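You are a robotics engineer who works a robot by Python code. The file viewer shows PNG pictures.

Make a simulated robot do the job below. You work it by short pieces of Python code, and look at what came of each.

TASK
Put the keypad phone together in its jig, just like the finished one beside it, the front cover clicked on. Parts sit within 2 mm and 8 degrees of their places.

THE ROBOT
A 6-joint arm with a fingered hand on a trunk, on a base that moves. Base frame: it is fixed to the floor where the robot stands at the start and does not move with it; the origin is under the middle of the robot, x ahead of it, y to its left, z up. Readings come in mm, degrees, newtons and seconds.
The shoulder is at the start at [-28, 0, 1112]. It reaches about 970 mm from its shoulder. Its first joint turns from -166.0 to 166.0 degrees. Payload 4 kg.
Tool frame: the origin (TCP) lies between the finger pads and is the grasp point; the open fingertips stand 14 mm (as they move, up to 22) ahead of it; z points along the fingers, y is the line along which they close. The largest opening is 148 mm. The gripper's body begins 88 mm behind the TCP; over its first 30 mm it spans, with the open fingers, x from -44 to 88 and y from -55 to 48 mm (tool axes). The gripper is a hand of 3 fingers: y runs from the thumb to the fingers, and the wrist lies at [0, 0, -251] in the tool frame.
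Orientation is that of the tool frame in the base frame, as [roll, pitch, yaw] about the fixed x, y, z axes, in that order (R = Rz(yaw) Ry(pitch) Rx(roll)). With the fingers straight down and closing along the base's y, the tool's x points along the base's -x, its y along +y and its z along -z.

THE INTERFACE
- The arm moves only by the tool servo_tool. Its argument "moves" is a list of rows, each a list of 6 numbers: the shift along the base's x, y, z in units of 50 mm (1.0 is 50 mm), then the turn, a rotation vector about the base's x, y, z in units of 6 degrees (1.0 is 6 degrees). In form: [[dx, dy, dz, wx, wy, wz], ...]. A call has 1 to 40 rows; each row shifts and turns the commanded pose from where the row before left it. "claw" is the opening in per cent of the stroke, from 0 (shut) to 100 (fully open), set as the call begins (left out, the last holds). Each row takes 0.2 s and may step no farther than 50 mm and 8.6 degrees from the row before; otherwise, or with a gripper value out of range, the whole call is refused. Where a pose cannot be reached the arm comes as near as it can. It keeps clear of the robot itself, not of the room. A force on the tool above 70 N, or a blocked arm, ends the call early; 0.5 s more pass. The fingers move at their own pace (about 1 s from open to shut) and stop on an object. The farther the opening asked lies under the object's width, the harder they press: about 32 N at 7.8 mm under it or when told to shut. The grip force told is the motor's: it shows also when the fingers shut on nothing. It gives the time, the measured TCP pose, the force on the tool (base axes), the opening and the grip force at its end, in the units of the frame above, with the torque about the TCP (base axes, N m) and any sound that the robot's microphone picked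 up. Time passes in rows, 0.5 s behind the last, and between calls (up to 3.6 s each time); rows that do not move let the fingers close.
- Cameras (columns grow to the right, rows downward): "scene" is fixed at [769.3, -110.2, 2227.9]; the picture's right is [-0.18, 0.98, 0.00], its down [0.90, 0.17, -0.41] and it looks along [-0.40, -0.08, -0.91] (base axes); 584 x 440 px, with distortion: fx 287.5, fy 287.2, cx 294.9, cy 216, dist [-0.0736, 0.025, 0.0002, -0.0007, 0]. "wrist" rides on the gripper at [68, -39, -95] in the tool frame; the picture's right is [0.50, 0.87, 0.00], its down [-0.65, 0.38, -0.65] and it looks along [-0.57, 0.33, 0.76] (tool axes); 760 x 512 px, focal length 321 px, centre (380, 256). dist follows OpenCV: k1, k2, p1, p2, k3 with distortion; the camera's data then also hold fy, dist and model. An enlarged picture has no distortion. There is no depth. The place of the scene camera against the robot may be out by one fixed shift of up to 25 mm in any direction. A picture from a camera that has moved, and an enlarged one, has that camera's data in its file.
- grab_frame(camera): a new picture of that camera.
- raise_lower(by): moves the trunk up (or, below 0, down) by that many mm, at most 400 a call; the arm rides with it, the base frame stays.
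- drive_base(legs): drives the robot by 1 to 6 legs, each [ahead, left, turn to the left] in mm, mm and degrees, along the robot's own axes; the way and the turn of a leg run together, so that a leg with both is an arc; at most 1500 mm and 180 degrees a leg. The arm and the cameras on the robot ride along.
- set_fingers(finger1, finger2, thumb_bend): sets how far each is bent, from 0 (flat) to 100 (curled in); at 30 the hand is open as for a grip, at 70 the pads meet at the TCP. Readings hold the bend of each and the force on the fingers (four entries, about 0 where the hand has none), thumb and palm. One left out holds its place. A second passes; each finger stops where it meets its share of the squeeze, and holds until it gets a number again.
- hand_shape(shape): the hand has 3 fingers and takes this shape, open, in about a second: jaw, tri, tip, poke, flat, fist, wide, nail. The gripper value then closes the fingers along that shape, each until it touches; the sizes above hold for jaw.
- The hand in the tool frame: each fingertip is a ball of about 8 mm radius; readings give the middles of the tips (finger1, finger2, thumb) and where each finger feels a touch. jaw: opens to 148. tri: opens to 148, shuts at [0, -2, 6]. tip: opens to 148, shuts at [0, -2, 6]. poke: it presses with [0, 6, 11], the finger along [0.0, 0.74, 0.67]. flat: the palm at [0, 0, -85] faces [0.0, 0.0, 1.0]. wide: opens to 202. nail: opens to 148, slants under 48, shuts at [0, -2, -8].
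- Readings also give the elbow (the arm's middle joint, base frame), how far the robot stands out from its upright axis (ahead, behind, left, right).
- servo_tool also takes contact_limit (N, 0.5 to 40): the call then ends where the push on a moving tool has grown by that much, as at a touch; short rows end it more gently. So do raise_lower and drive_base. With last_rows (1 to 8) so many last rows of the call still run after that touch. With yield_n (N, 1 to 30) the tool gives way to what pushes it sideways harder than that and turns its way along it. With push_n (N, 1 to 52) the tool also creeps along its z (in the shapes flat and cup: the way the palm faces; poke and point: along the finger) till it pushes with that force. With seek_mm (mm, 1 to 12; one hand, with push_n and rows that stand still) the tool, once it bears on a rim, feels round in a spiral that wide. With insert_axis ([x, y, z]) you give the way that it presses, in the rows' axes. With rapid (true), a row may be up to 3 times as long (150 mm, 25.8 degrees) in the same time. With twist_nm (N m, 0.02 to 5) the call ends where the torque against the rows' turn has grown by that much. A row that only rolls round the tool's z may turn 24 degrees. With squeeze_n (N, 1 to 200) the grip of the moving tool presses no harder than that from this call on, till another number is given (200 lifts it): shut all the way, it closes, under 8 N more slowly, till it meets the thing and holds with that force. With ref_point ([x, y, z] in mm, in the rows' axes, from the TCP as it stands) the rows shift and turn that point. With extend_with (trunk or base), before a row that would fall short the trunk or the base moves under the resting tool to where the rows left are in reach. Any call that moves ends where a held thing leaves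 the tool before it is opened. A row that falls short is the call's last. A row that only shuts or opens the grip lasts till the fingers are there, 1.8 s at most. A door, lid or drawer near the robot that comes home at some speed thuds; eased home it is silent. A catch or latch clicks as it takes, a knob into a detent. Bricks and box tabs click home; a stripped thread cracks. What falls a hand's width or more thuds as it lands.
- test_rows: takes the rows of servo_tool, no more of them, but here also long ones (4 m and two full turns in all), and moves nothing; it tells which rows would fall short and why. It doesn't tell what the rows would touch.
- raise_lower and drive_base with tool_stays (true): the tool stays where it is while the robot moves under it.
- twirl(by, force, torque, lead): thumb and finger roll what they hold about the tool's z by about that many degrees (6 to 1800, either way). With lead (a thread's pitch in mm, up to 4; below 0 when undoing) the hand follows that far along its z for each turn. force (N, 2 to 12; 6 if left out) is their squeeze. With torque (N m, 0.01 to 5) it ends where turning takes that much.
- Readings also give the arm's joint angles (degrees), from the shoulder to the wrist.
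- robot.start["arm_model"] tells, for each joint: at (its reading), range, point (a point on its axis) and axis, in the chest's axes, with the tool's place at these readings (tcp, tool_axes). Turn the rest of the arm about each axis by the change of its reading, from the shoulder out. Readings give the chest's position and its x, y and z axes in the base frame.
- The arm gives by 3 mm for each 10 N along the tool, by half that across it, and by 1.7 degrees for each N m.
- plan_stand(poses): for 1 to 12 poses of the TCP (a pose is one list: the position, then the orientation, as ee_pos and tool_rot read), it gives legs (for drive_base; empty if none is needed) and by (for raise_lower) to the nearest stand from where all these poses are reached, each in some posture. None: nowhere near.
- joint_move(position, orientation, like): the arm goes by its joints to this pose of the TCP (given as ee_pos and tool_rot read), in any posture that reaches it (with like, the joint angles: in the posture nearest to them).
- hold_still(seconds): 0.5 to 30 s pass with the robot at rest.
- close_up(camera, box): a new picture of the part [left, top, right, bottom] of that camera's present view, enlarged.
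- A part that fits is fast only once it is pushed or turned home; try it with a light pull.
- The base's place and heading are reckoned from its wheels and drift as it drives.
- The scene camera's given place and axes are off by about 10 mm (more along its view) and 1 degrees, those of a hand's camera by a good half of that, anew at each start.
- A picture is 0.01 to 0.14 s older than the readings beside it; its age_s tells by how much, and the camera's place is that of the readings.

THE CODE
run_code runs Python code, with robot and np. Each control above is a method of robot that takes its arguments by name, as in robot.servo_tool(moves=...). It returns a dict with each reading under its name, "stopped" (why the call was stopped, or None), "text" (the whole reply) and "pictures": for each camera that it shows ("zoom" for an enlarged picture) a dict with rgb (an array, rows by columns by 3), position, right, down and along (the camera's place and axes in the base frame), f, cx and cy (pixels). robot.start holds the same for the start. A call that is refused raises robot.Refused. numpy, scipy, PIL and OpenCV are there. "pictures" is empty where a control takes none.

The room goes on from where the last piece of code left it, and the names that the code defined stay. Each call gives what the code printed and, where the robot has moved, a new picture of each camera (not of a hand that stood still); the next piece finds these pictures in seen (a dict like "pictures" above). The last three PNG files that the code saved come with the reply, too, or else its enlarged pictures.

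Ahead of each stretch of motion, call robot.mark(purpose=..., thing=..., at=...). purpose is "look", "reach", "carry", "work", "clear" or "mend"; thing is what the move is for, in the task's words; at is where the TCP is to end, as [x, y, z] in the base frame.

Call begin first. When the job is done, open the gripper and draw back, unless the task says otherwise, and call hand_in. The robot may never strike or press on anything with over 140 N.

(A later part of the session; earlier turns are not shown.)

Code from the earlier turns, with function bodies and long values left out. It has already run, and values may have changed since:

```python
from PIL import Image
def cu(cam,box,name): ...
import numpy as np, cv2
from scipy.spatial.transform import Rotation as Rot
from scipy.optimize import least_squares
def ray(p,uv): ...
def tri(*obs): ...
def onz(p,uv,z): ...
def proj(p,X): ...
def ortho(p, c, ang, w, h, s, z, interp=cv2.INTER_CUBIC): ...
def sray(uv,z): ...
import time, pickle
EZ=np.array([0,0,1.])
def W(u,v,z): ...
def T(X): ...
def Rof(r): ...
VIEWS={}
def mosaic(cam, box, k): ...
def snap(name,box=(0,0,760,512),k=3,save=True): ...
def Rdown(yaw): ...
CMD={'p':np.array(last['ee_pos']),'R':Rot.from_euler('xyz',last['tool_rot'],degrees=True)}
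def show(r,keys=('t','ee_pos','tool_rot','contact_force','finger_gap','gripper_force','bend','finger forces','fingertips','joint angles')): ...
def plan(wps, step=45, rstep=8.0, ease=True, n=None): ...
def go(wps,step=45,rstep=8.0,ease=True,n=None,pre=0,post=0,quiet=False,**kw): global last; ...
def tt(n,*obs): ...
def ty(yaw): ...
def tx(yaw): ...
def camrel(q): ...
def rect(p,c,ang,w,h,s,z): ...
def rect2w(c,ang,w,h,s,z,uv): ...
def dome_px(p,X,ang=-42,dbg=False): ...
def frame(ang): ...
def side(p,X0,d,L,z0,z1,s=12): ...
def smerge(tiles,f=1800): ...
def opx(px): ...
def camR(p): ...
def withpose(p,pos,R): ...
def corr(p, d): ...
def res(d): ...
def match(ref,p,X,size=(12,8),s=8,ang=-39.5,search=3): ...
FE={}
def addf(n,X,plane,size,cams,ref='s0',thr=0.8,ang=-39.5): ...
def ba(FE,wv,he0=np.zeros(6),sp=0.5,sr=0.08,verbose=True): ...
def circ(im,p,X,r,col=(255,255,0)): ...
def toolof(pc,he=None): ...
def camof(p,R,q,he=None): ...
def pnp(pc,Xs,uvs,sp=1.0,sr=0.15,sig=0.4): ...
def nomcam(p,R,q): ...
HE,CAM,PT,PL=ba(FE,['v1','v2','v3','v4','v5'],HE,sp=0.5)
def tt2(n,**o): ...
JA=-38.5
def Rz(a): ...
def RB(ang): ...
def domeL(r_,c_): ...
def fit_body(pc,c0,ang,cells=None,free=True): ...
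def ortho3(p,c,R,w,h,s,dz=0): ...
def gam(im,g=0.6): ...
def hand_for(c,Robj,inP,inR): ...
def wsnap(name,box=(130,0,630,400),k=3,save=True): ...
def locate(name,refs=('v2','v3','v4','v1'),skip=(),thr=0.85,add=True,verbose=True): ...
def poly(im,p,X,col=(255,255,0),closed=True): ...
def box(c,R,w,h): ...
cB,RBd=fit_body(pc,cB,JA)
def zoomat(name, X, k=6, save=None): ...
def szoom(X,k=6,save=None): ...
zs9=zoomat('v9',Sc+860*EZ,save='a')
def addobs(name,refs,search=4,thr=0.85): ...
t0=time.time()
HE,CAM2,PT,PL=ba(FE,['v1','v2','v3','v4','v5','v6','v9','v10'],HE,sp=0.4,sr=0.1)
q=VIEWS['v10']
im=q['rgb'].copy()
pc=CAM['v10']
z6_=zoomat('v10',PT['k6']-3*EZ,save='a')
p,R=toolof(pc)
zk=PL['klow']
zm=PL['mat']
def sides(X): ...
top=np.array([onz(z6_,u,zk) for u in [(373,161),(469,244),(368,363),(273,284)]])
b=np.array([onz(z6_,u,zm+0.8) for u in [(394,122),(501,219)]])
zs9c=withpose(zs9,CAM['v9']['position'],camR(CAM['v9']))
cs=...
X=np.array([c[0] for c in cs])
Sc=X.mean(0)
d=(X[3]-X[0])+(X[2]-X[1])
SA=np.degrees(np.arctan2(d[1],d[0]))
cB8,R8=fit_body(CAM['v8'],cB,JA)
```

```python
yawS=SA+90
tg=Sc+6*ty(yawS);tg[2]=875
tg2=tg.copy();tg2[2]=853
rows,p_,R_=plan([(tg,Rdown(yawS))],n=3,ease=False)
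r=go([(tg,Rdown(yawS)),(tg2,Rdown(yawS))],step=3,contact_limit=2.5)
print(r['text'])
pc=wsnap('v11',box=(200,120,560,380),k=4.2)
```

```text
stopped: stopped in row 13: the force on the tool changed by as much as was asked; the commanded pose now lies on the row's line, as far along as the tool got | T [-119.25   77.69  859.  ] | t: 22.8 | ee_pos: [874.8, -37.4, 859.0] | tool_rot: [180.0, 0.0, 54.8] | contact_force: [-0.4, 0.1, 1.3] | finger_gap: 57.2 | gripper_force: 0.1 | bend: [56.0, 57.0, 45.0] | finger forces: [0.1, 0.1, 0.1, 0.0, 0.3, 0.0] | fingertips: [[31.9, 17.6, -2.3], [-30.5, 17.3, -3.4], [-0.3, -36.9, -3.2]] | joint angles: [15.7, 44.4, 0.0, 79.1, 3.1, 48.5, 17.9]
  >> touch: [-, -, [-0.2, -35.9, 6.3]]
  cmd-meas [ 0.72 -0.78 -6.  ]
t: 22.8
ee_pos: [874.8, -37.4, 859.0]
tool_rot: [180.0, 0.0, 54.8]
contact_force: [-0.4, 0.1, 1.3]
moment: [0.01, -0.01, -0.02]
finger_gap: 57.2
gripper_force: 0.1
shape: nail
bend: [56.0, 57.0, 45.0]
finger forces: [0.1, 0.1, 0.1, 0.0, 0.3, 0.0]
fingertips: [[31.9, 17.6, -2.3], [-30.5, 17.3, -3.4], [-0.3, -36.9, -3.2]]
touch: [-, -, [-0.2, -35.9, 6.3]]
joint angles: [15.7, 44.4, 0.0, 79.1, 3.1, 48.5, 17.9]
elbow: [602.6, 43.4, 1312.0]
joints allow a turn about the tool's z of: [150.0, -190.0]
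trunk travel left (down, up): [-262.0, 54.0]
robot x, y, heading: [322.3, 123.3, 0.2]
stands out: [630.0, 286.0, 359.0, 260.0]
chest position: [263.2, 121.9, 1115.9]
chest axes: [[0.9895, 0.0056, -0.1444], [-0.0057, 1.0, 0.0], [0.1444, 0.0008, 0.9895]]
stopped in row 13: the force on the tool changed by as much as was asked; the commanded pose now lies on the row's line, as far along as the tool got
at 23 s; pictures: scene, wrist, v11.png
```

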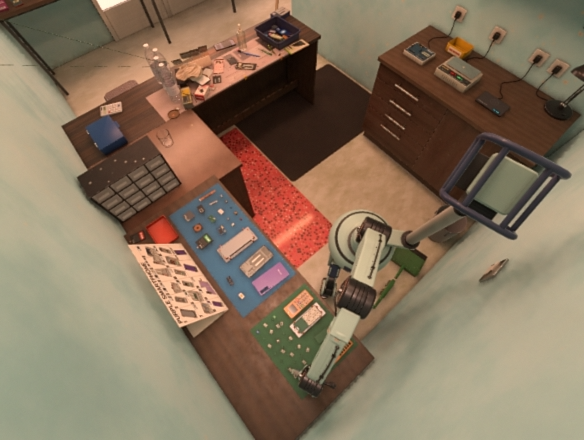

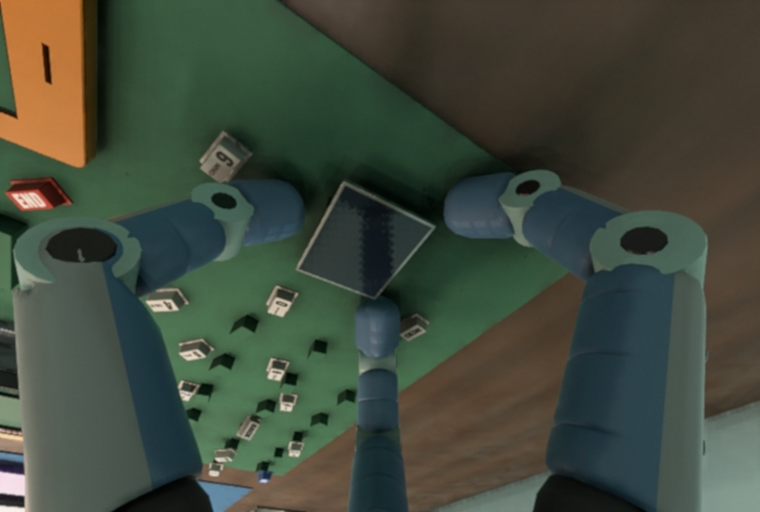

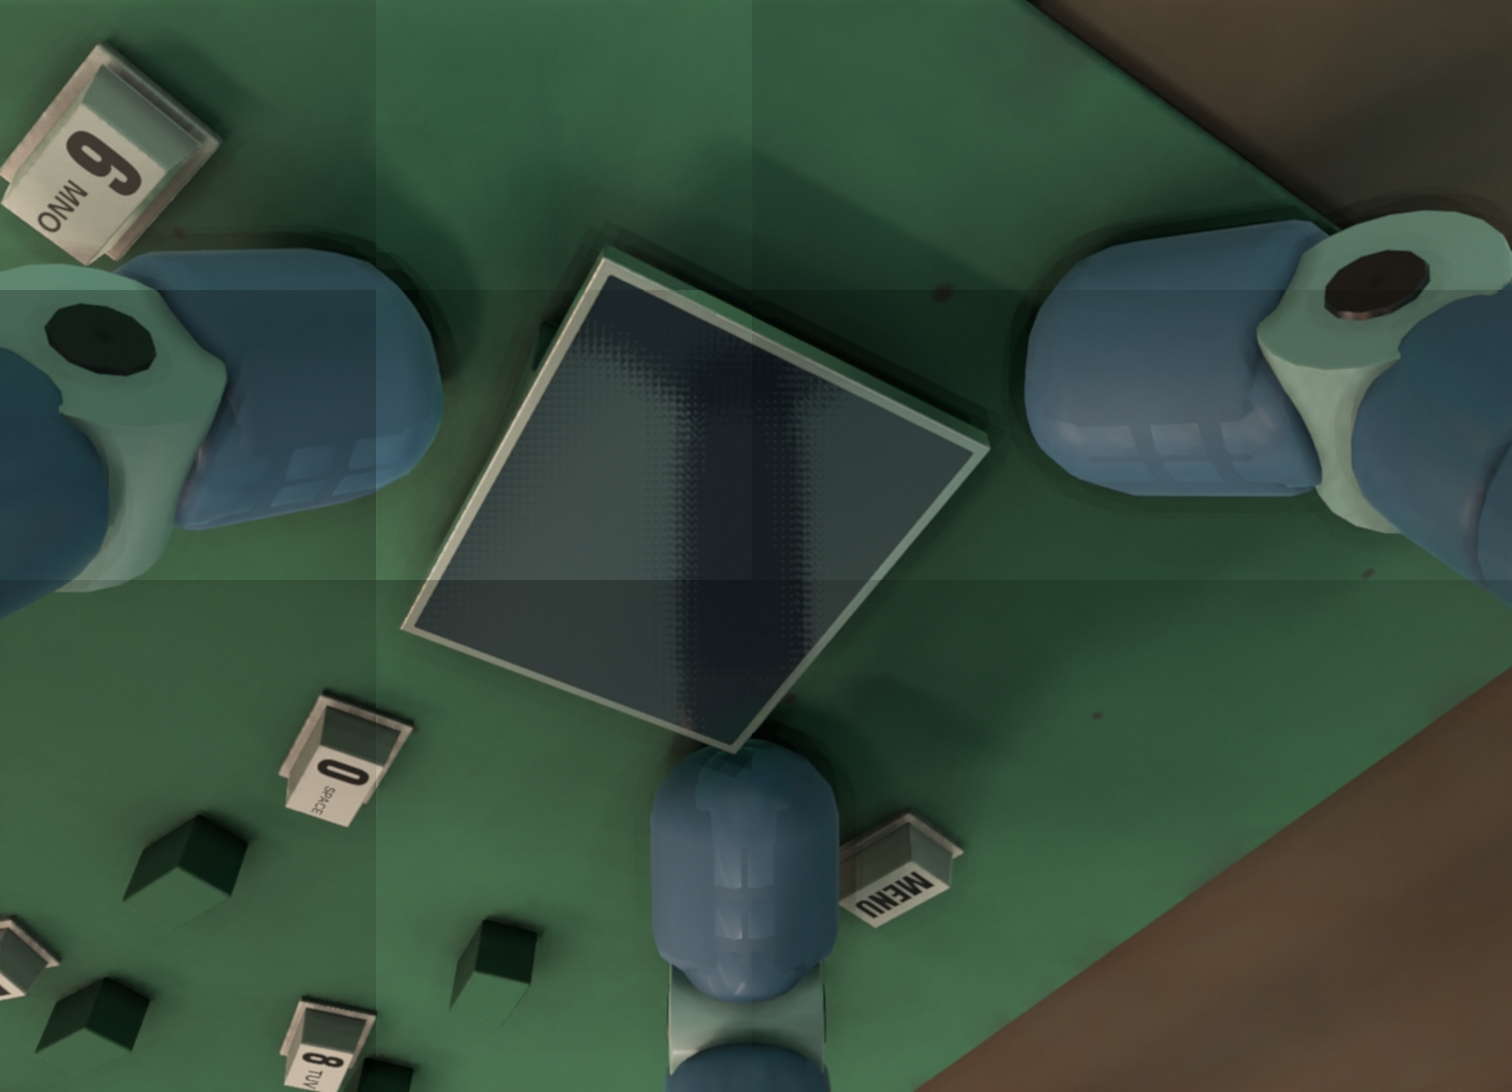

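```python
pc=locate('v11',refs=('v10',))
p,R=toolof(pc);print('tool',T(p),'mat in tool z',p[2]-PL['mat'])
X=np.array([onz(pc,u,861.0) for u in [(400,629),(603,259),(992,448),(735,755)]]);print(sides(X),[R.T@(x-p) for x in X])
```

```text
v11 3 ['kMENU', 'k0', 'k6'] d [ 0.3   0.57  1.    0.02  0.07 -0.05] rms 0.11 tool-cmd [ 0.63  0.97 -0.4 ]
tool [-118.62   78.66  858.6 ] mat in tool z 7.956381014578483
[43.69, 35.92, 44.12, 35.93] [array([-21.31, -23.92,  -2.41]), array([ 22.38, -23.64,  -2.39]), array([22.41, 12.28, -2.39]), array([-21.71,  12.01,  -2.4 ])]
at 23 s; pictures: none, as the robot has not moved
```

```python
CMD['p']=np.array([tg[0],tg[1],858.9]);CMD['R']=Rdown(yawS)
r=go([(CMD['p'],CMD['R'])],n=1,claw=0,squeeze_n=4)
print(r['text'])
pc=wsnap('v12',box=(200,120,560,380),k=4.2)
```

```text
stopped: None | T [-119.24   77.83  859.5 ] | t: 23.7 | ee_pos: [874.9, -37.5, 859.5] | tool_rot: [180.0, 0.0, 54.8] | contact_force: [0.7, -1.1, 1.2] | finger_gap: 44.9 | gripper_force: 4.0 | bend: [63.0, 63.0, 44.0] | finger forces: [2.0, 2.1, 0.0, 0.1, 1.2, 0.0] | fingertips: [[25.1, 14.0, -8.6], [-25.4, 14.0, -8.4], [-0.3, -31.9, -6.3]] | joint angles: [15.7, 44.3, 0.0, 79.1, 3.0, 48.5, 17.9]
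  >> touch: [[22.5, 10.0, 0.1], [-22.2, 9.8, -0.7], [-0.1, -24.9, -5.1]]
  cmd-meas [ 0.62 -0.68 -0.6 ]
t: 23.7
ee_pos: [874.9, -37.5, 859.5]
tool_rot: [180.0, 0.0, 54.8]
contact_force: [0.7, -1.1, 1.2]
mean force: [0.42, -0.15, 0.54]
moment: [-0.03, 0.01, 0.0]
finger_gap: 44.9
gripper_force: 4.0
shape: nail
bend: [63.0, 63.0, 44.0]
finger forces: [2.0, 2.1, 0.0, 0.1, 1.2, 0.0]
fingertips: [[25.1, 14.0, -8.6], [-25.4, 14.0, -8.4], [-0.3, -31.9, -6.3]]
touch: [[22.5, 10.0, 0.1], [-22.2, 9.8, -0.7], [-0.1, -24.9, -5.1]]
joint angles: [15.7, 44.3, 0.0, 79.1, 3.0, 48.5, 17.9]
elbow: [603.1, 43.4, 1309.1]
joints allow a turn about the tool's z of: [150.0, -190.0]
trunk travel left (down, up): [-262.0, 54.0]
robot x, y, heading: [322.3, 123.3, 0.2]
stands out: [629.0, 286.0, 359.0, 260.0]
chest position: [263.3, 121.8, 1115.9]
chest axes: [[0.9895, 0.0056, -0.1444], [-0.0057, 1.0, 0.0], [0.1444, 0.0008, 0.9895]]
at 24 s; pictures: scene, wrist, v12.png
```

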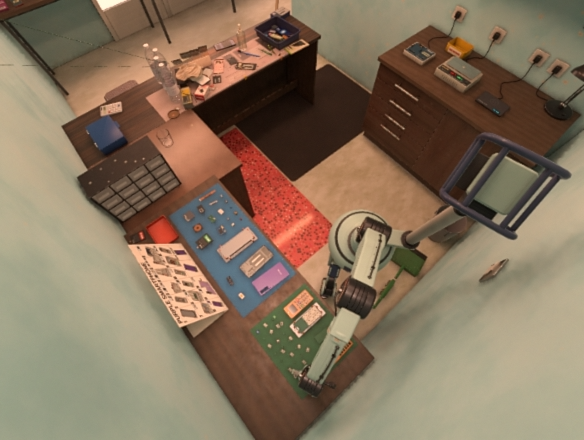

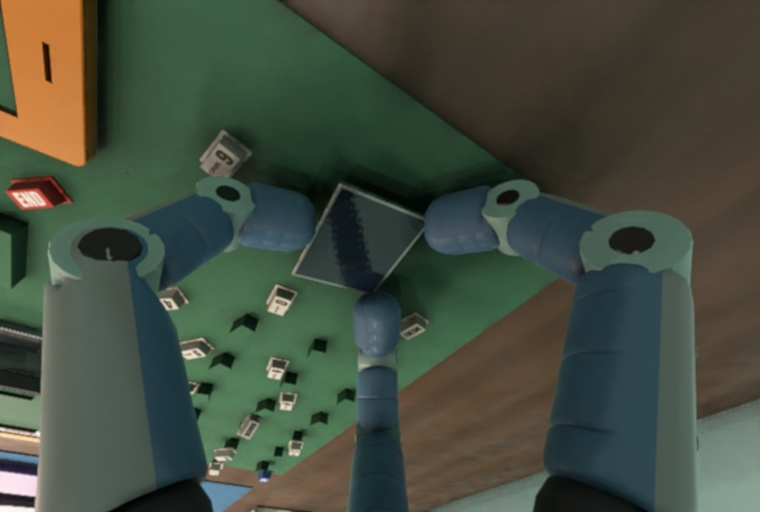

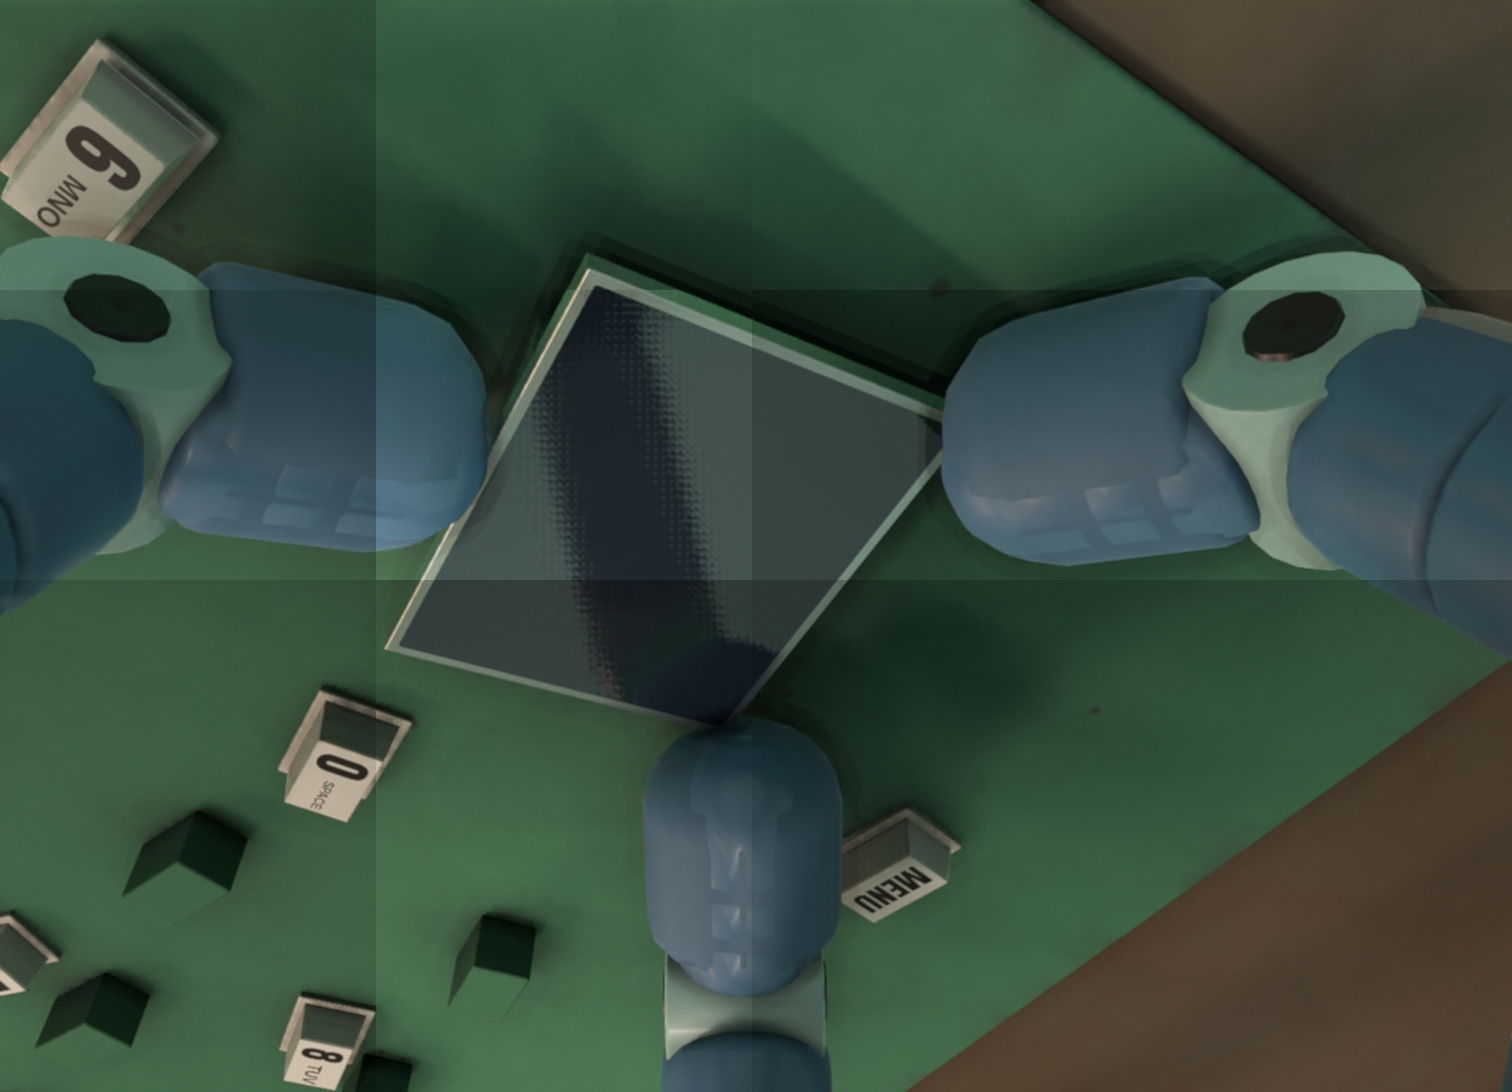

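```python
pc=locate('v12',refs=('v11',))
p,R=toolof(pc);print('tool',T(p))
def edgepts(pc,A,B,n=14,rng=1.0,t0=0.12,t1=0.88,sign=0,ch=None):
    # strongest step across the projected segment AB; returns px points
    a,b=proj(pc,A),proj(pc,B);d=(b-a)/np.linalg.norm(b-a);nn=np.array([-d[1],d[0]])
    sc=pc['f']/np.linalg.norm(A-pc['position']);L=max(3,rng*sc)
    g=pc.get('_g')
    if g is None: g=pc['_g']=cv2.GaussianBlur(pc['rgb'].astype(np.float32),(0,0),1.0)
    out=[];s=np.arange(-L,L+0.01,0.5)
    for t in np.linspace(t0,t1,n):
        c=proj(pc,A+(B-A)*t);pts=c+s[:,None]*nn
        if pts.min()<1 or pts[:,0].max()>g.shape[1]-2 or pts[:,1].max()>g.shape[0]-2: continue
        v=np.mean([cv2.remap(g,(pts[:,0]+o*d[0])[None].astype(np.float32),(pts[:,1]+o*d[1])[None].astype(np.float32),cv2.INTER_LINEAR)[0] for o in(-2,0,2)],0)
        dv=np.gradient(v,axis=0)
        m=np.linalg.norm(dv,axis=1) if sign==0 else sign*(dv.mean(1) if ch is None else dv@np.array(ch,float))
        i=int(np.argmax(m))
        if 0<i<len(s)-1 and m[i]>0.8:
            o=0.5*(m[i-1]-m[i+1])/(m[i-1]-2*m[i]+m[i+1]);out.append((c+(s[i]+0.5*o)*nn,m[i]))
    return out
def linedist(pc,A,B,U):
    a,b=proj(pc,A),proj(pc,B);d=(b-a)/np.linalg.norm(b-a);return (U-a)@np.array([-d[1],d[0]])
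SL=np.array([[21.9,-17.9,0],[-21.9,-17.9,0],[-21.9,17.9,0],[21.9,17.9,0]])
def f(x):
    Rr=Rot.from_rotvec(np.radians(x[3:])).as_matrix()@RB(SA);X=x[:3]+SL@Rr.T
    return np.r_[proj(pc,X[0])-(385,649),proj(pc,X[1])-(588,268),linedist(pc,X[1],X[2],np.array([[940,414]])),linedist(pc,X[2],X[3],np.array([[941,457],[780,660]])),linedist(pc,X[3],X[0],np.array([[700,722]]))]
s=least_squares(f,np.r_[Sc,0,0,0]);print(s.x[3:],s.fun,T(s.x[:3]))
Rr=Rot.from_rotvec(np.radians(s.x[3:])).as_matrix()@RB(SA);print([R.T@(x-p) for x in s.x[:3]+SL@Rr.T])
# riser under the screen
Image.fromarray(np.hstack([gam(ortho(withpose(q,c_['position'],camR(c_)),Sc,SA,70,60,8,850.65),0.6) for q,c_ in ((zs9,CAM['v9']),(VIEWS['v11'],CAM['v11']),(VIEWS['v1'],CAM['v1']))])).save('o.png')
```

```text
v12 2 ['kMENU', 'k0'] d [ 0.04  0.5   0.14 -0.02 -0.01 -0.07] rms 0.11 tool-cmd [0.42 0.3  0.26]
tool [-118.69   79.04  859.16]
[ 4.54  7.46 -0.2 ] [ 0.23 -1.91 -0.23  2.11  2.66  0.18 -0.81  2.67] [-118.23   72.12  861.05]
[array([-21.77, -24.71,  -4.81]), array([ 22.03, -24.56,  -4.37]), array([21.85, 10.83,  1.04]), array([-21.94,  10.68,   0.59])]
at 24 s; pictures: o.png
```

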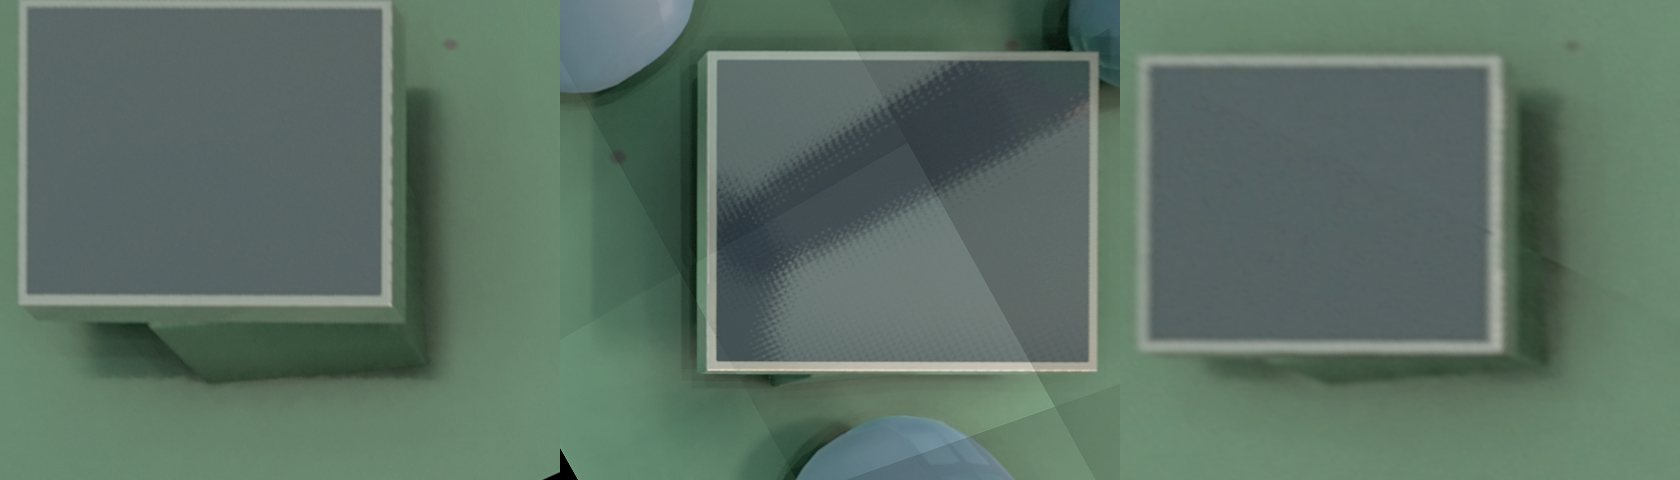

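```python
I3=np.eye(3)
def tcam(q,dz=0): return camof(np.array([0,0,dz]),I3,q)   # camera in the tool frame
FANG={'f1':30,'f2':150,'th':270}
def fax(k):
    a=np.radians(FANG[k]);return np.array([np.cos(a),np.sin(a),0]),np.array([-np.sin(a),np.cos(a),0])
D=[('v3','th',(215,556),56.8,6),('v3','f1',(1311,500),56.8,6),('v4','th',(254,572),51.2,6),('v4','f1',(1262,514),51.2,6),('v9','th',(196,390),80.5,6),('v9','f1',(1380,372),80.5,6),('v10','th',(246,465),36.3,-3),('v10','f1',(1246,421),36.3,-3),('v12','th',(117,307),31.9,-6.5),('v12','f1',(1293,326),28.8,-8.3)]
def joint(v,k,uv,w,dz):
    er,et=fax(k);o,d=ray(tcam(VIEWS[v],dz),uv);s=w*(1 if k=='th' else -1)
    X=o+d*(s-o@et)/(d@et);return np.array([X@er,X[2]])
def f(x): return [np.linalg.norm(joint(v,k,uv,x[0],x[2])-(r_,z_))-x[1] for v,k,uv,r_,z_ in D]+[(x[2]+1.5)/1]
s=least_squares(f,[10,25,-1.5]);print(s.x,s.fun)
for v,k,uv,r_,z_ in D:
    j=joint(v,k,uv,s.x[0],s.x[2]);print(v,k,j,'slant',np.degrees(np.arctan2(j[0]-r_,z_-j[1])))
def fmask(q):
    im=cv2.GaussianBlur(q['rgb'],(0,0),1.2).astype(int);return (im[...,2]>im[...,1]+2)&(im[...,2]>im[...,0]+12)
Image.fromarray(np.vstack([fmask(VIEWS['v12'])[:,:1500],fmask(VIEWS['v4'])[300:1100,:1500]]).astype(np.uint8)*255).resize((750,946)).save('o.png')
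```

```text
[ 8.96 22.49 -1.37] [-0.1   0.53  0.19  0.25 -0.71  0.09 -0.16  0.47 -0.24 -0.3   0.13]
v3 th [ 59.01 -16.28] slant 5.676089291351508
v3 f1 [ 65.93 -15.13] slant 23.369563320754086
v4 th [ 55.61 -16.25] slant 11.21112087884466
v4 f1 [ 62.15 -13.94] slant 28.77245891866993
v9 th [ 75.07 -15.09] slant -14.433605133199068
v9 f1 [ 76.46 -16.21] slant -10.315379536517746
v10 th [ 52.07 -18.81] slant 44.93609267992919
v10 f1 [ 54.97 -16.35] slant 54.43034199951376
v12 th [ 52.5  -14.93] slant 67.74986086746601
v12 f1 [ 49.3  -16.82] slant 67.43699492157131
at 24 s; pictures: o.png
```

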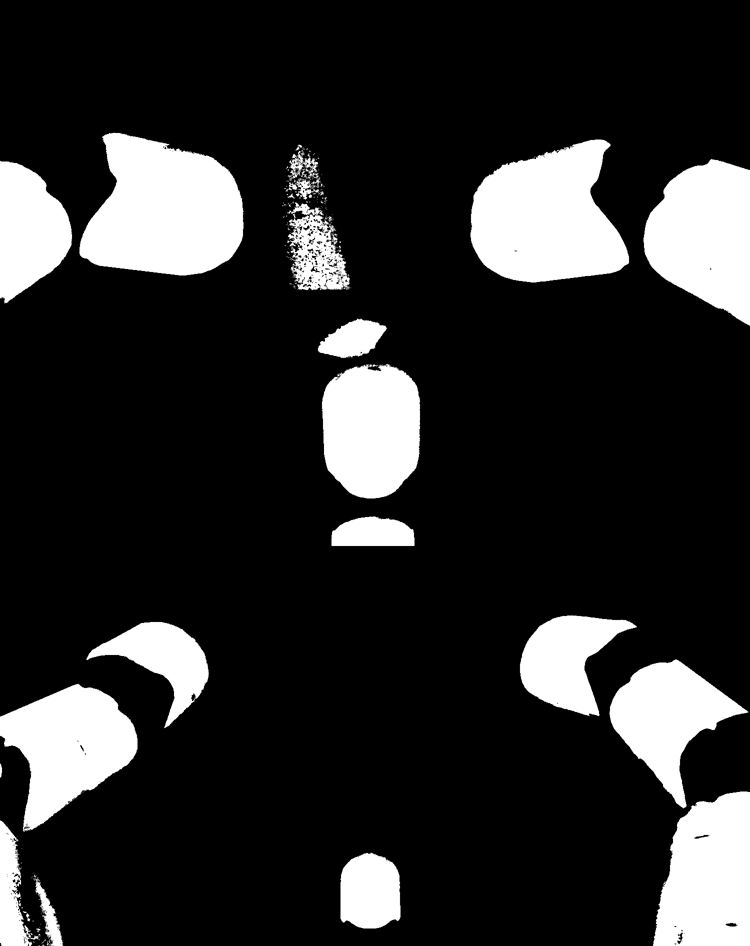

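```python
from scipy import ndimage as ndi
DZ=-1.5
def tipsup(v,k,r_,z_,sl):
    q=tcam(VIEWS[v],DZ);er,et=fax(k);c=er*r_+np.array([0,0,z_]);m=fmask(q)
    m=ndi.binary_opening(ndi.binary_closing(m,iterations=2),iterations=4)
    lab,_=ndi.label(m);u=proj(q,c);l=lab[int(u[1]),int(u[0])]
    yy,xx=np.nonzero((lab==l)&~ndi.binary_erosion(lab==l))
    sc=q['f']/np.linalg.norm(c-q['position']);keep=np.hypot(xx-u[0],yy-u[1])<16*sc
    P=np.stack([xx,yy],1)[keep].astype(float)
    a=-er*np.sin(np.radians(sl))+EZ*np.cos(np.radians(sl));n=-er*np.cos(np.radians(sl))-EZ*np.sin(np.radians(sl))
    out=[]
    for ph in np.radians(np.arange(0,360,6)):
        dd=np.array([np.cos(ph),np.sin(ph)]);i=np.argmax(P@dd);p1=P[i]+0.5*dd
        if np.linalg.norm(P[i]-u)>14.5*sc: continue
        r1=ray(q,p1)[1];r2=ray(q,p1+20*np.array([-dd[1],dd[0]]))[1];N=np.cross(r1,r2);N/=np.linalg.norm(N)
        h=N@(q['position']-c)
        if h<0:N,h=-N,-h
        if N@a>0.1: out.append((N@a,N@n,abs(N@et),h))
    return np.array(out)
SS=[('v3',56.8,6,23.4),('v4',51.2,6,28.8),('v9',80.5,6,-10.3),('v10',36.0,-3,54.4),('v12',28.8,-8.4,67.4)]
dat=[]
for v,r_,z_,sl in SS:
    for k in('f1','f2'):
        try:
            o=tipsup(v,k,r_,z_,sl);dat.append(o)
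            i=np.argmin(o[:,2]);print(v,k,len(o),'in-plane dir',np.degrees(np.arctan2(o[i,1],o[i,0])).round(0),'h',o[i,3].round(2),'lat',o[np.argmax(o[:,2])])
        except Exception as e: print(v,k,e)
dat=np.vstack(dat)
def hfun(x,d):
    A,B,C,q,p,ca,cn=x
    return ((A*np.abs(d[:,0]))**q+((B*np.abs(d[:,1]))**p+(C*np.abs(d[:,2]))**p)**(q/p))**(1/q)+ca*d[:,0]+cn*d[:,1]
s=least_squares(lambda x:hfun(x,dat)-dat[:,3],[8,8,9.5,2,2,0,0],bounds=([2,2,2,1.05,1.05,-9,-9],[15,15,15,4,4,9,9]),loss='soft_l1',f_scale=0.3);TIP=s.x;print(TIP,np.std(s.fun))
def profile(sl):
    out=[]
    for th in np.arange(-20,111,10):
        def h(t):
            ang=np.radians(90-t-sl);return hfun(TIP,np.array([[np.cos(ang),np.sin(ang),0]]))[0]
        t=np.radians(th);hp=(h(th+1)-h(th-1))/np.radians(2)
        out.append((th,h(th)*np.cos(t)-hp*np.sin(t),h(th)*np.sin(t)+hp*np.cos(t)))
    return np.array(out)
print(np.c_[profile(67.4),profile(40)[:,1:]])
```

```text
v3 f1 25 in-plane dir 63.0 h 7.79 lat [ 0.42 -0.24  0.88  9.88]
v3 f2 27 in-plane dir 16.0 h 7.65 lat [0.17 0.09 0.98 9.92]
v4 f1 25 in-plane dir 60.0 h 8.03 lat [ 0.39 -0.28  0.88 10.49]
v4 f2 27 in-plane dir 12.0 h 7.79 lat [0.18 0.08 0.98 9.58]
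v9 f1 15 in-plane dir 83.0 h 7.72 lat [ 0.45 -0.1   0.89  9.9 ]
v9 f2 27 in-plane dir 45.0 h 7.64 lat [0.11 0.16 0.98 9.24]
v10 f1 26 in-plane dir 44.0 h 7.0 lat [ 0.27 -0.44  0.86 10.72]
v10 f2 28 in-plane dir -13.0 h 7.37 lat [0.12 0.04 0.99 9.58]
v12 f1 27 in-plane dir 34.0 h 7.58 lat [ 0.27 -0.46  0.85 11.12]
v12 f2 29 in-plane dir -25.0 h 8.8 lat [ 0.1   0.02  0.99 10.22]
[ 6.3   9.83  9.67  2.56  2.13  1.71 -2.2 ] 0.34285631466198635
[[-20.     6.52  -3.59   7.25  -3.01]
 [-10.     7.03  -1.66   7.43  -2.33]
 [  0.     7.24   0.84   7.51  -1.28]
 [ 10.     7.03   3.33   7.37   0.27]
 [ 20.     6.61   4.96   6.81   2.34]
 [ 30.     6.19   5.83   5.72   4.67]
 [ 40.     4.92   7.61   4.36   6.62]
 [ 50.     3.09   9.45   3.47   7.55]
 [ 60.     1.21  10.77   2.4    8.27]
 [ 70.    -0.33  11.5    0.24   9.27]
 [ 80.    -1.46  11.81  -2.24   9.94]
 [ 90.    -2.24  11.88  -4.38  10.13]
 [100.    -2.75  11.84  -5.93  10.  ]
 [110.    -3.02  11.77  -6.96   9.74]]
at 24 s; pictures: none, as the robot has not moved
```

```python
r=robot.hold_still(seconds=1.5);last=r;print(r['text'])
pc=wsnap('v13',box=(200,120,560,380),k=4.2,save=False)
a,b=VIEWS['v12']['rgb'],VIEWS['v13']['rgb']
Image.fromarray(np.stack([a.mean(2),b.mean(2),b.mean(2)],-1).clip(0,127).astype(np.uint8)*2).save('o.png')
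```

```text
t: 25.2
ee_pos: [874.8, -37.4, 859.1]
tool_rot: [180.0, 0.0, 54.8]
contact_force: [0.9, -0.7, -0.1]
mean force: [0.63, -0.13, 0.59]
moment: [-0.03, 0.0, -0.03]
finger_gap: 45.4
gripper_force: 4.1
shape: nail
bend: [63.0, 63.0, 44.0]
finger forces: [2.5, 2.7, 0.0, 0.1, 2.6, 0.0]
fingertips: [[25.1, 14.0, -8.6], [-25.4, 14.0, -8.4], [-0.3, -31.9, -6.3]]
touch: [[21.9, 10.0, -0.9], [-21.9, 10.4, -0.7], [-0.2, -25.9, -5.3]]
joint angles: [15.7, 44.4, 0.0, 79.2, 3.0, 48.5, 17.9]
elbow: [603.1, 45.8, 1310.7]
trunk travel left (down, up): [-262.0, 54.0]
robot x, y, heading: [322.3, 123.3, 0.2]
stands out: [629.0, 286.0, 359.0, 260.0]
chest position: [263.3, 121.9, 1115.9]
chest axes: [[0.9895, 0.0056, -0.1444], [-0.0057, 1.0, 0.0], [0.1444, 0.0008, 0.9895]]
at 25 s; pictures: scene, wrist, o.png
```

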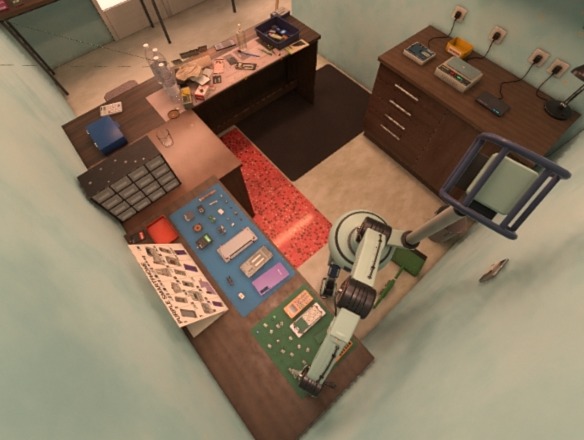

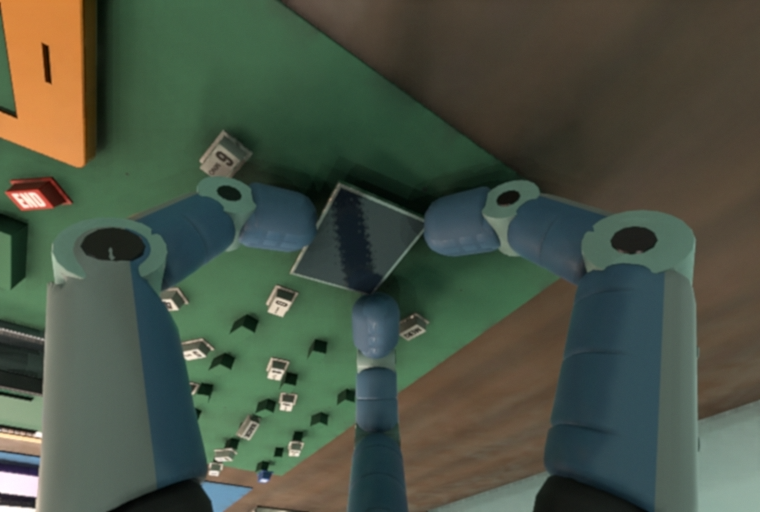

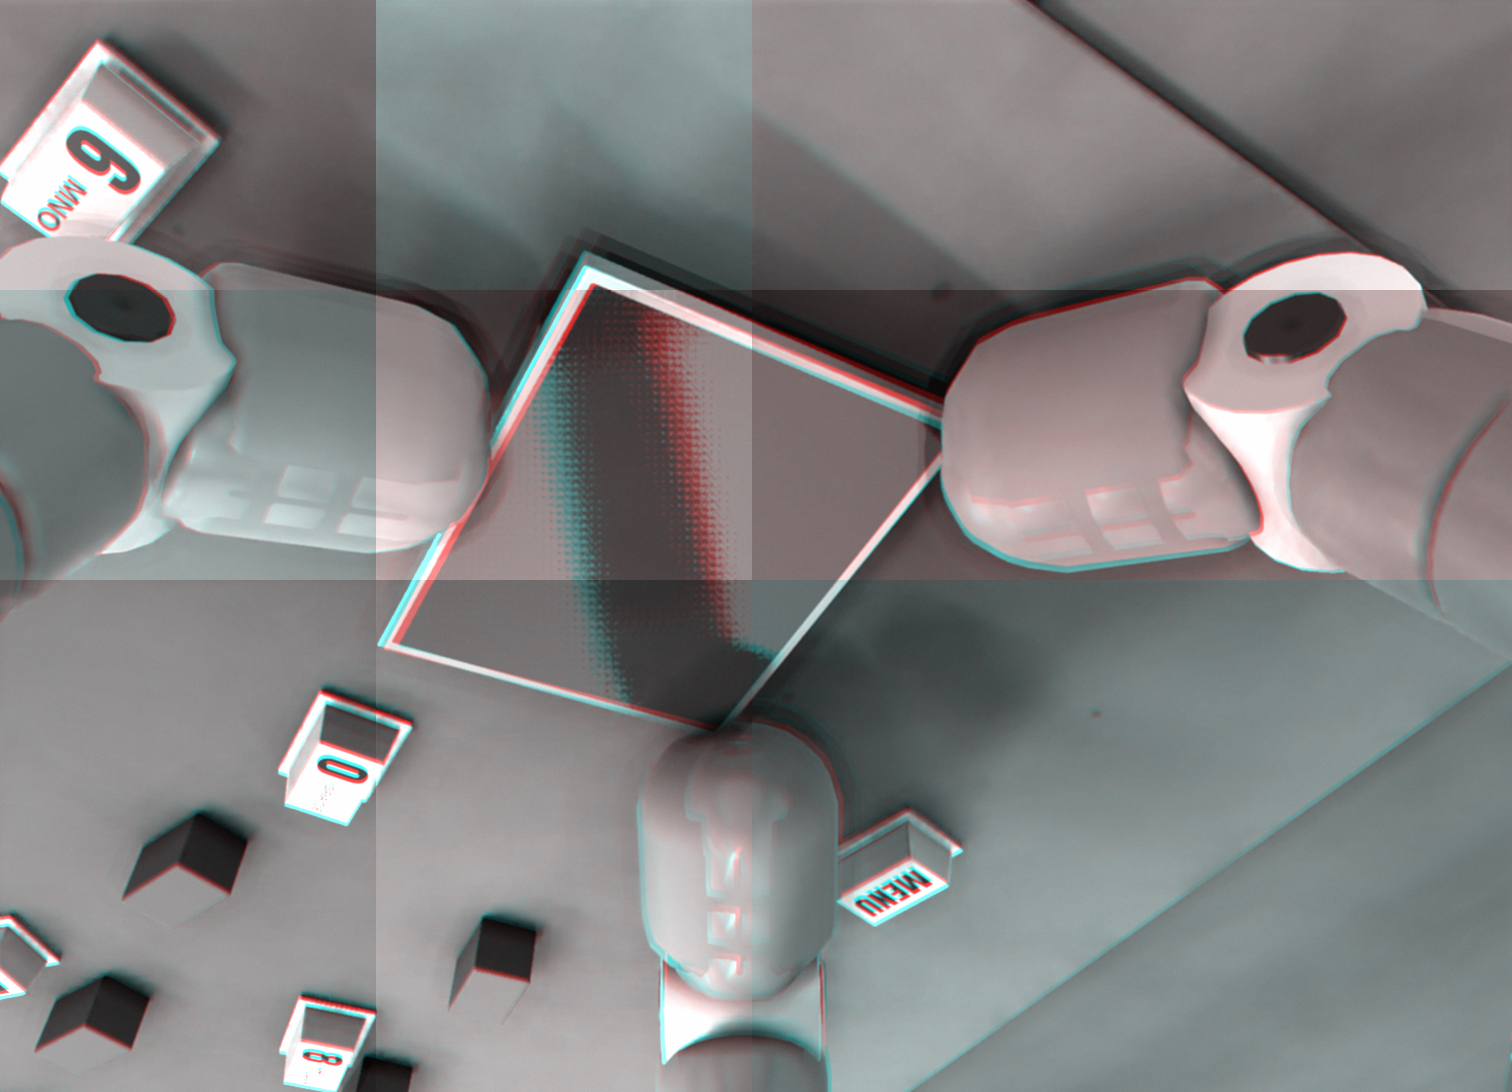

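```python
robot.mark(purpose='carry',thing='screen',at=list(cB+RB(JA)@np.array([0,41,4])))
r=go([(CMD['p']+5*EZ,CMD['R'])],n=2,ease=False)
pc=wsnap('v14',box=(200,120,560,380),k=4.2,save=False)
a,b=VIEWS['v13']['rgb'],VIEWS['v14']['rgb']
Image.fromarray(np.stack([a.mean(2),b.mean(2),b.mean(2)],-1).clip(0,127).astype(np.uint8)*2).save('o.png')
```

```text
stopped: None | T [-119.22   78.75  864.8 ] | t: 25.9 | ee_pos: [875.6, -38.1, 864.8] | tool_rot: [180.0, 0.0, 54.8] | contact_force: [-0.3, -0.3, 0.0] | finger_gap: 45.4 | gripper_force: 3.9 | bend: [63.0, 63.0, 44.0] | finger forces: [2.1, 2.3, 0.0, 0.1, 2.6, 0.0] | fingertips: [[25.1, 14.0, -8.6], [-25.4, 14.0, -8.4], [-0.3, -31.9, -6.3]] | joint angles: [15.8, 43.9, 0.0, 79.2, 3.0, 48.9, 17.9]
  >> touch: [[22.2, 9.7, -0.8], [-21.9, 10.6, -1.2], [-0.1, -26.4, -6.0]]
  cmd-meas [-0.08 -0.08 -0.9 ]
at 26 s; pictures: scene, wrist, o.png
```

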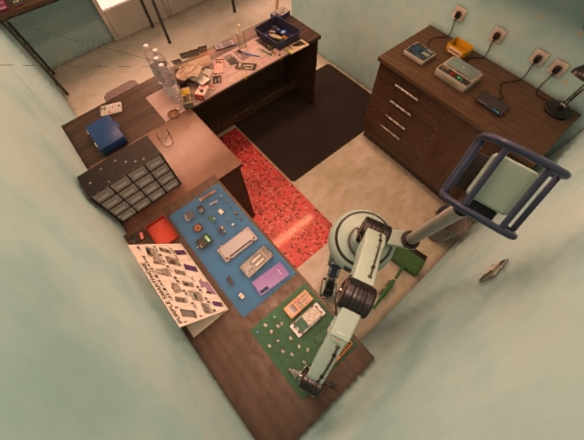

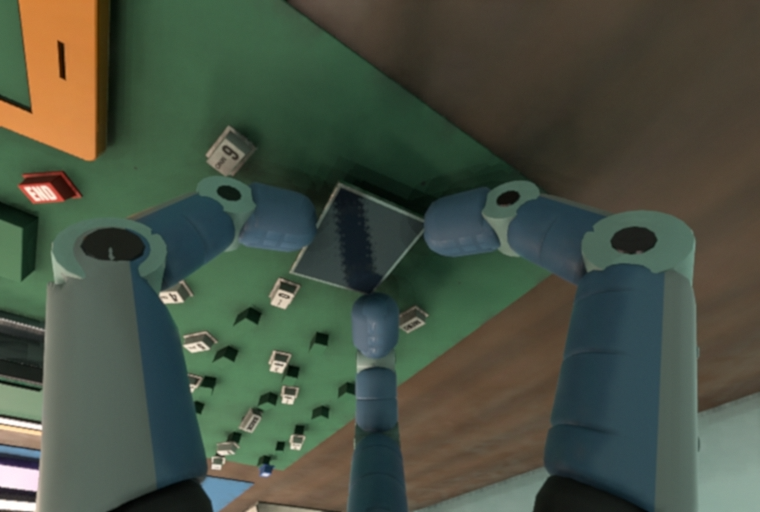

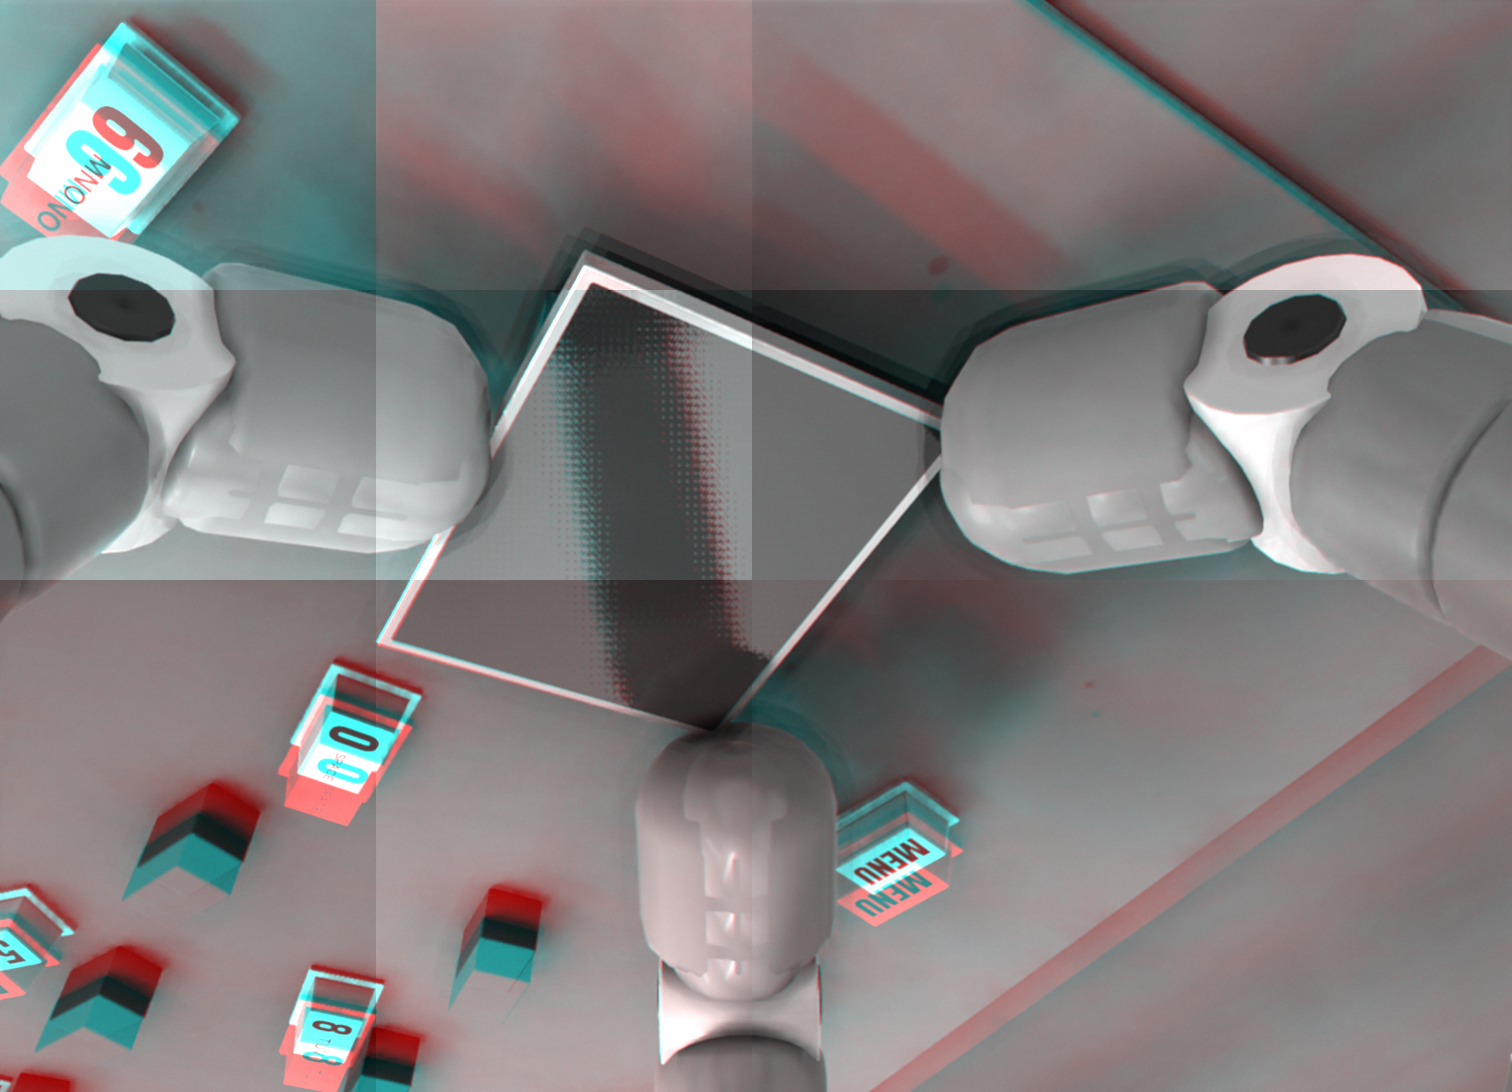

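```python
def fit_rect(pc,c,R,w,h,sign,free=(0,1,2,3,4,5),fitsize=False,rngs=(1.2,0.5,0.3),ch=None,zprior=None,verbose=True):
    c=np.array(c,float);R=R.copy()
    for rng in rngs:
        L=lambda w,h:np.array([[-w/2,-h/2,0],[w/2,-h/2,0],[w/2,h/2,0],[-w/2,h/2,0]])
        X=c+L(w,h)@R.T;E=[]
        for i in range(4):
            a,b=proj(pc,X[i]),proj(pc,X[(i+1)%4]);d=b-a;o=np.sign(np.array([-d[1],d[0]])@(a-proj(pc,c)))
            e=edgepts(pc,X[i],X[(i+1)%4],n=24,rng=rng,t0=0.06,t1=0.94,sign=sign*o,ch=ch)
            if e:
                mm=np.median([x[1] for x in e]);E.append(np.array([x[0] for x in e if x[1]>0.4*mm]))
            else: E.append(np.zeros((0,2)))
        def un(x):
            d=np.zeros(6);d[list(free)]=x[:len(free)]
            return c+d[:3],Rot.from_rotvec(np.radians(d[3:])).as_matrix()@R,(w+x[-2] if fitsize else w),(h+x[-1] if fitsize else h)
        def f(x):
            c_,R_,w_,h_=un(x);X=c_+L(w_,h_)@R_.T
            return np.concatenate([linedist(pc,X[i],X[(i+1)%4],E[i]) for i in range(4)])
        s=least_squares(f,np.zeros(len(free)+2*fitsize),loss='cauchy',f_scale=0.5);c,R,w,h=un(s.x)
    if verbose: print('rect',[len(e) for e in E],'mad',np.median(np.abs(s.fun)).round(2),T(c),'size',round(w,2),round(h,2),'rot',Rot.from_matrix(R).as_euler('xyz',degrees=True)+[0,0,90])
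    return c,R,w,h
c11,R11,sw,sh_=fit_rect(CAM['v11'],Sc,RB(SA),42,34,+1,free=(0,1,5),fitsize=True,rngs=(0.7,0.4,0.3))
c10,R10,_,_=fit_rect(CAM['v10'],Sc,RB(SA),sw,sh_,+1,rngs=(0.7,0.4,0.3))
pc=locate('v14',refs=('v11',));p,R=toolof(pc)
R0=Rot.from_rotvec(np.radians([4.54,7.46,-0.2])).as_matrix()@RB(SA)
c0=W(-118.23,71.6,861.05+5)
c14,R14,_,_=fit_rect(pc,c0,R0,sw,sh_,+1,rngs=(1.0,0.5,0.3))
print([R.T@(x-p) for x in c14+SL@R14.T])
im=gam(pc['rgb']);poly(im,pc,box(c14,R14,sw,sh_));Image.fromarray(im[200:800,300:1100]).save('o.png')
```

```text
rect [24, 24, 24, 24] mad 0.07 [-118.64   72.75  861.01] size 41.9 33.91 rot [  0.    0.  -35.5]
rect [24, 24, 24, 24] mad 0.06 [-118.59   72.84  860.95] size 41.9 33.91 rot [ -0.11   0.07 -35.54]
v14 3 ['kMENU', 'k0', 'k6'] d [-0.47  0.17  0.44  0.08  0.05 -0.15] rms 0.2 tool-cmd [ 0.44 -0.15 -0.34]
rect [19, 23, 21, 24] mad 0.05 [-118.43   71.05  866.49] size 41.9 33.91 rot [ -6.86  -0.35 -36.15]
[array([-21.27, -25.68,  -5.17]), array([ 22.53, -24.96,  -4.88]), array([21.91, 10.59, -0.66]), array([-21.88,   9.86,  -0.95])]
at 26 s; pictures: o.png
```

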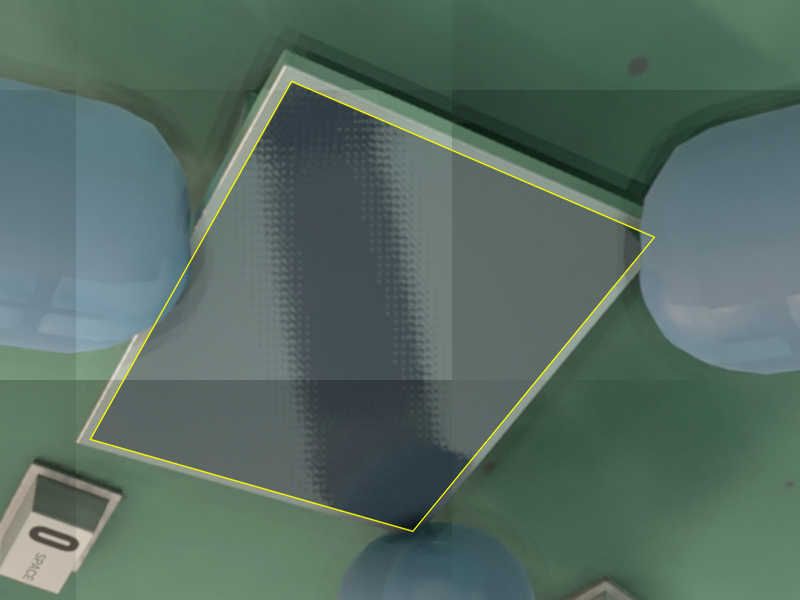

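```python
inP=R.T@(c14-p);inR=R.T@R14
cB,RBd=fit_body(CAM['v9'],cB,JA);RBd=RB(JA)
def Rx(a): return Rot.from_euler('x',a,degrees=True).as_matrix()
RS=RBd@Rx(-11.5)
edge=np.array([0,18,-2.2])
cS=cB+RBd@np.array([0,34.8+17.9,-0.7+1.2])-RS@edge
pT,RT=hand_for(cS,RS,inP,inR);print(T(pT),RT.as_euler('xyz',degrees=True))
p0=CMD['p'].copy();d=pT-p0;d[2]=0
robot.mark(purpose='carry',thing='screen',at=list(pT))
r=go([(p0+18*EZ+0.03*d,CMD['R']),(np.r_[(p0+0.2*d)[:2],897],CMD['R']),(pT+16*EZ-0.1*d,RT),(pT+8*EZ,RT)],step=22)
pc=wsnap('v15',box=(130,30,630,400),k=3.3)
```

```text
body 6 rms 0.021701096935239864 [ 58.38 -64.54 878.32] tilt [-0.1 -0.1] ang -38.545110057034904
[ 57.81 -21.75 881.03] [-175.27   -0.46   52.42]
stopped: None | T [ 56.2  -22.74 889.9 ] | t: 28.7 | ee_pos: [685.7, -108.9, 889.9] | tool_rot: [-175.1, -0.5, 52.7] | contact_force: [0.0, -0.7, -0.2] | finger_gap: 45.4 | gripper_force: 4.2 | bend: [63.0, 63.0, 44.0] | finger forces: [1.9, 2.0, 0.0, 0.0, 2.5, 0.0] | fingertips: [[25.1, 14.0, -8.6], [-25.4, 14.0, -8.4], [-0.3, -31.9, -6.3]] | joint angles: [31.9, 27.6, 0.0, 109.7, 8.2, 40.8, -0.7]
  >> touch: [[21.5, 9.7, -1.5], [-21.9, 9.6, -1.5], [0.5, -26.1, -5.6]]
  cmd-meas [-0.26 -1.87 -0.87]
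at 29 s; pictures: scene, wrist, v15.png
```

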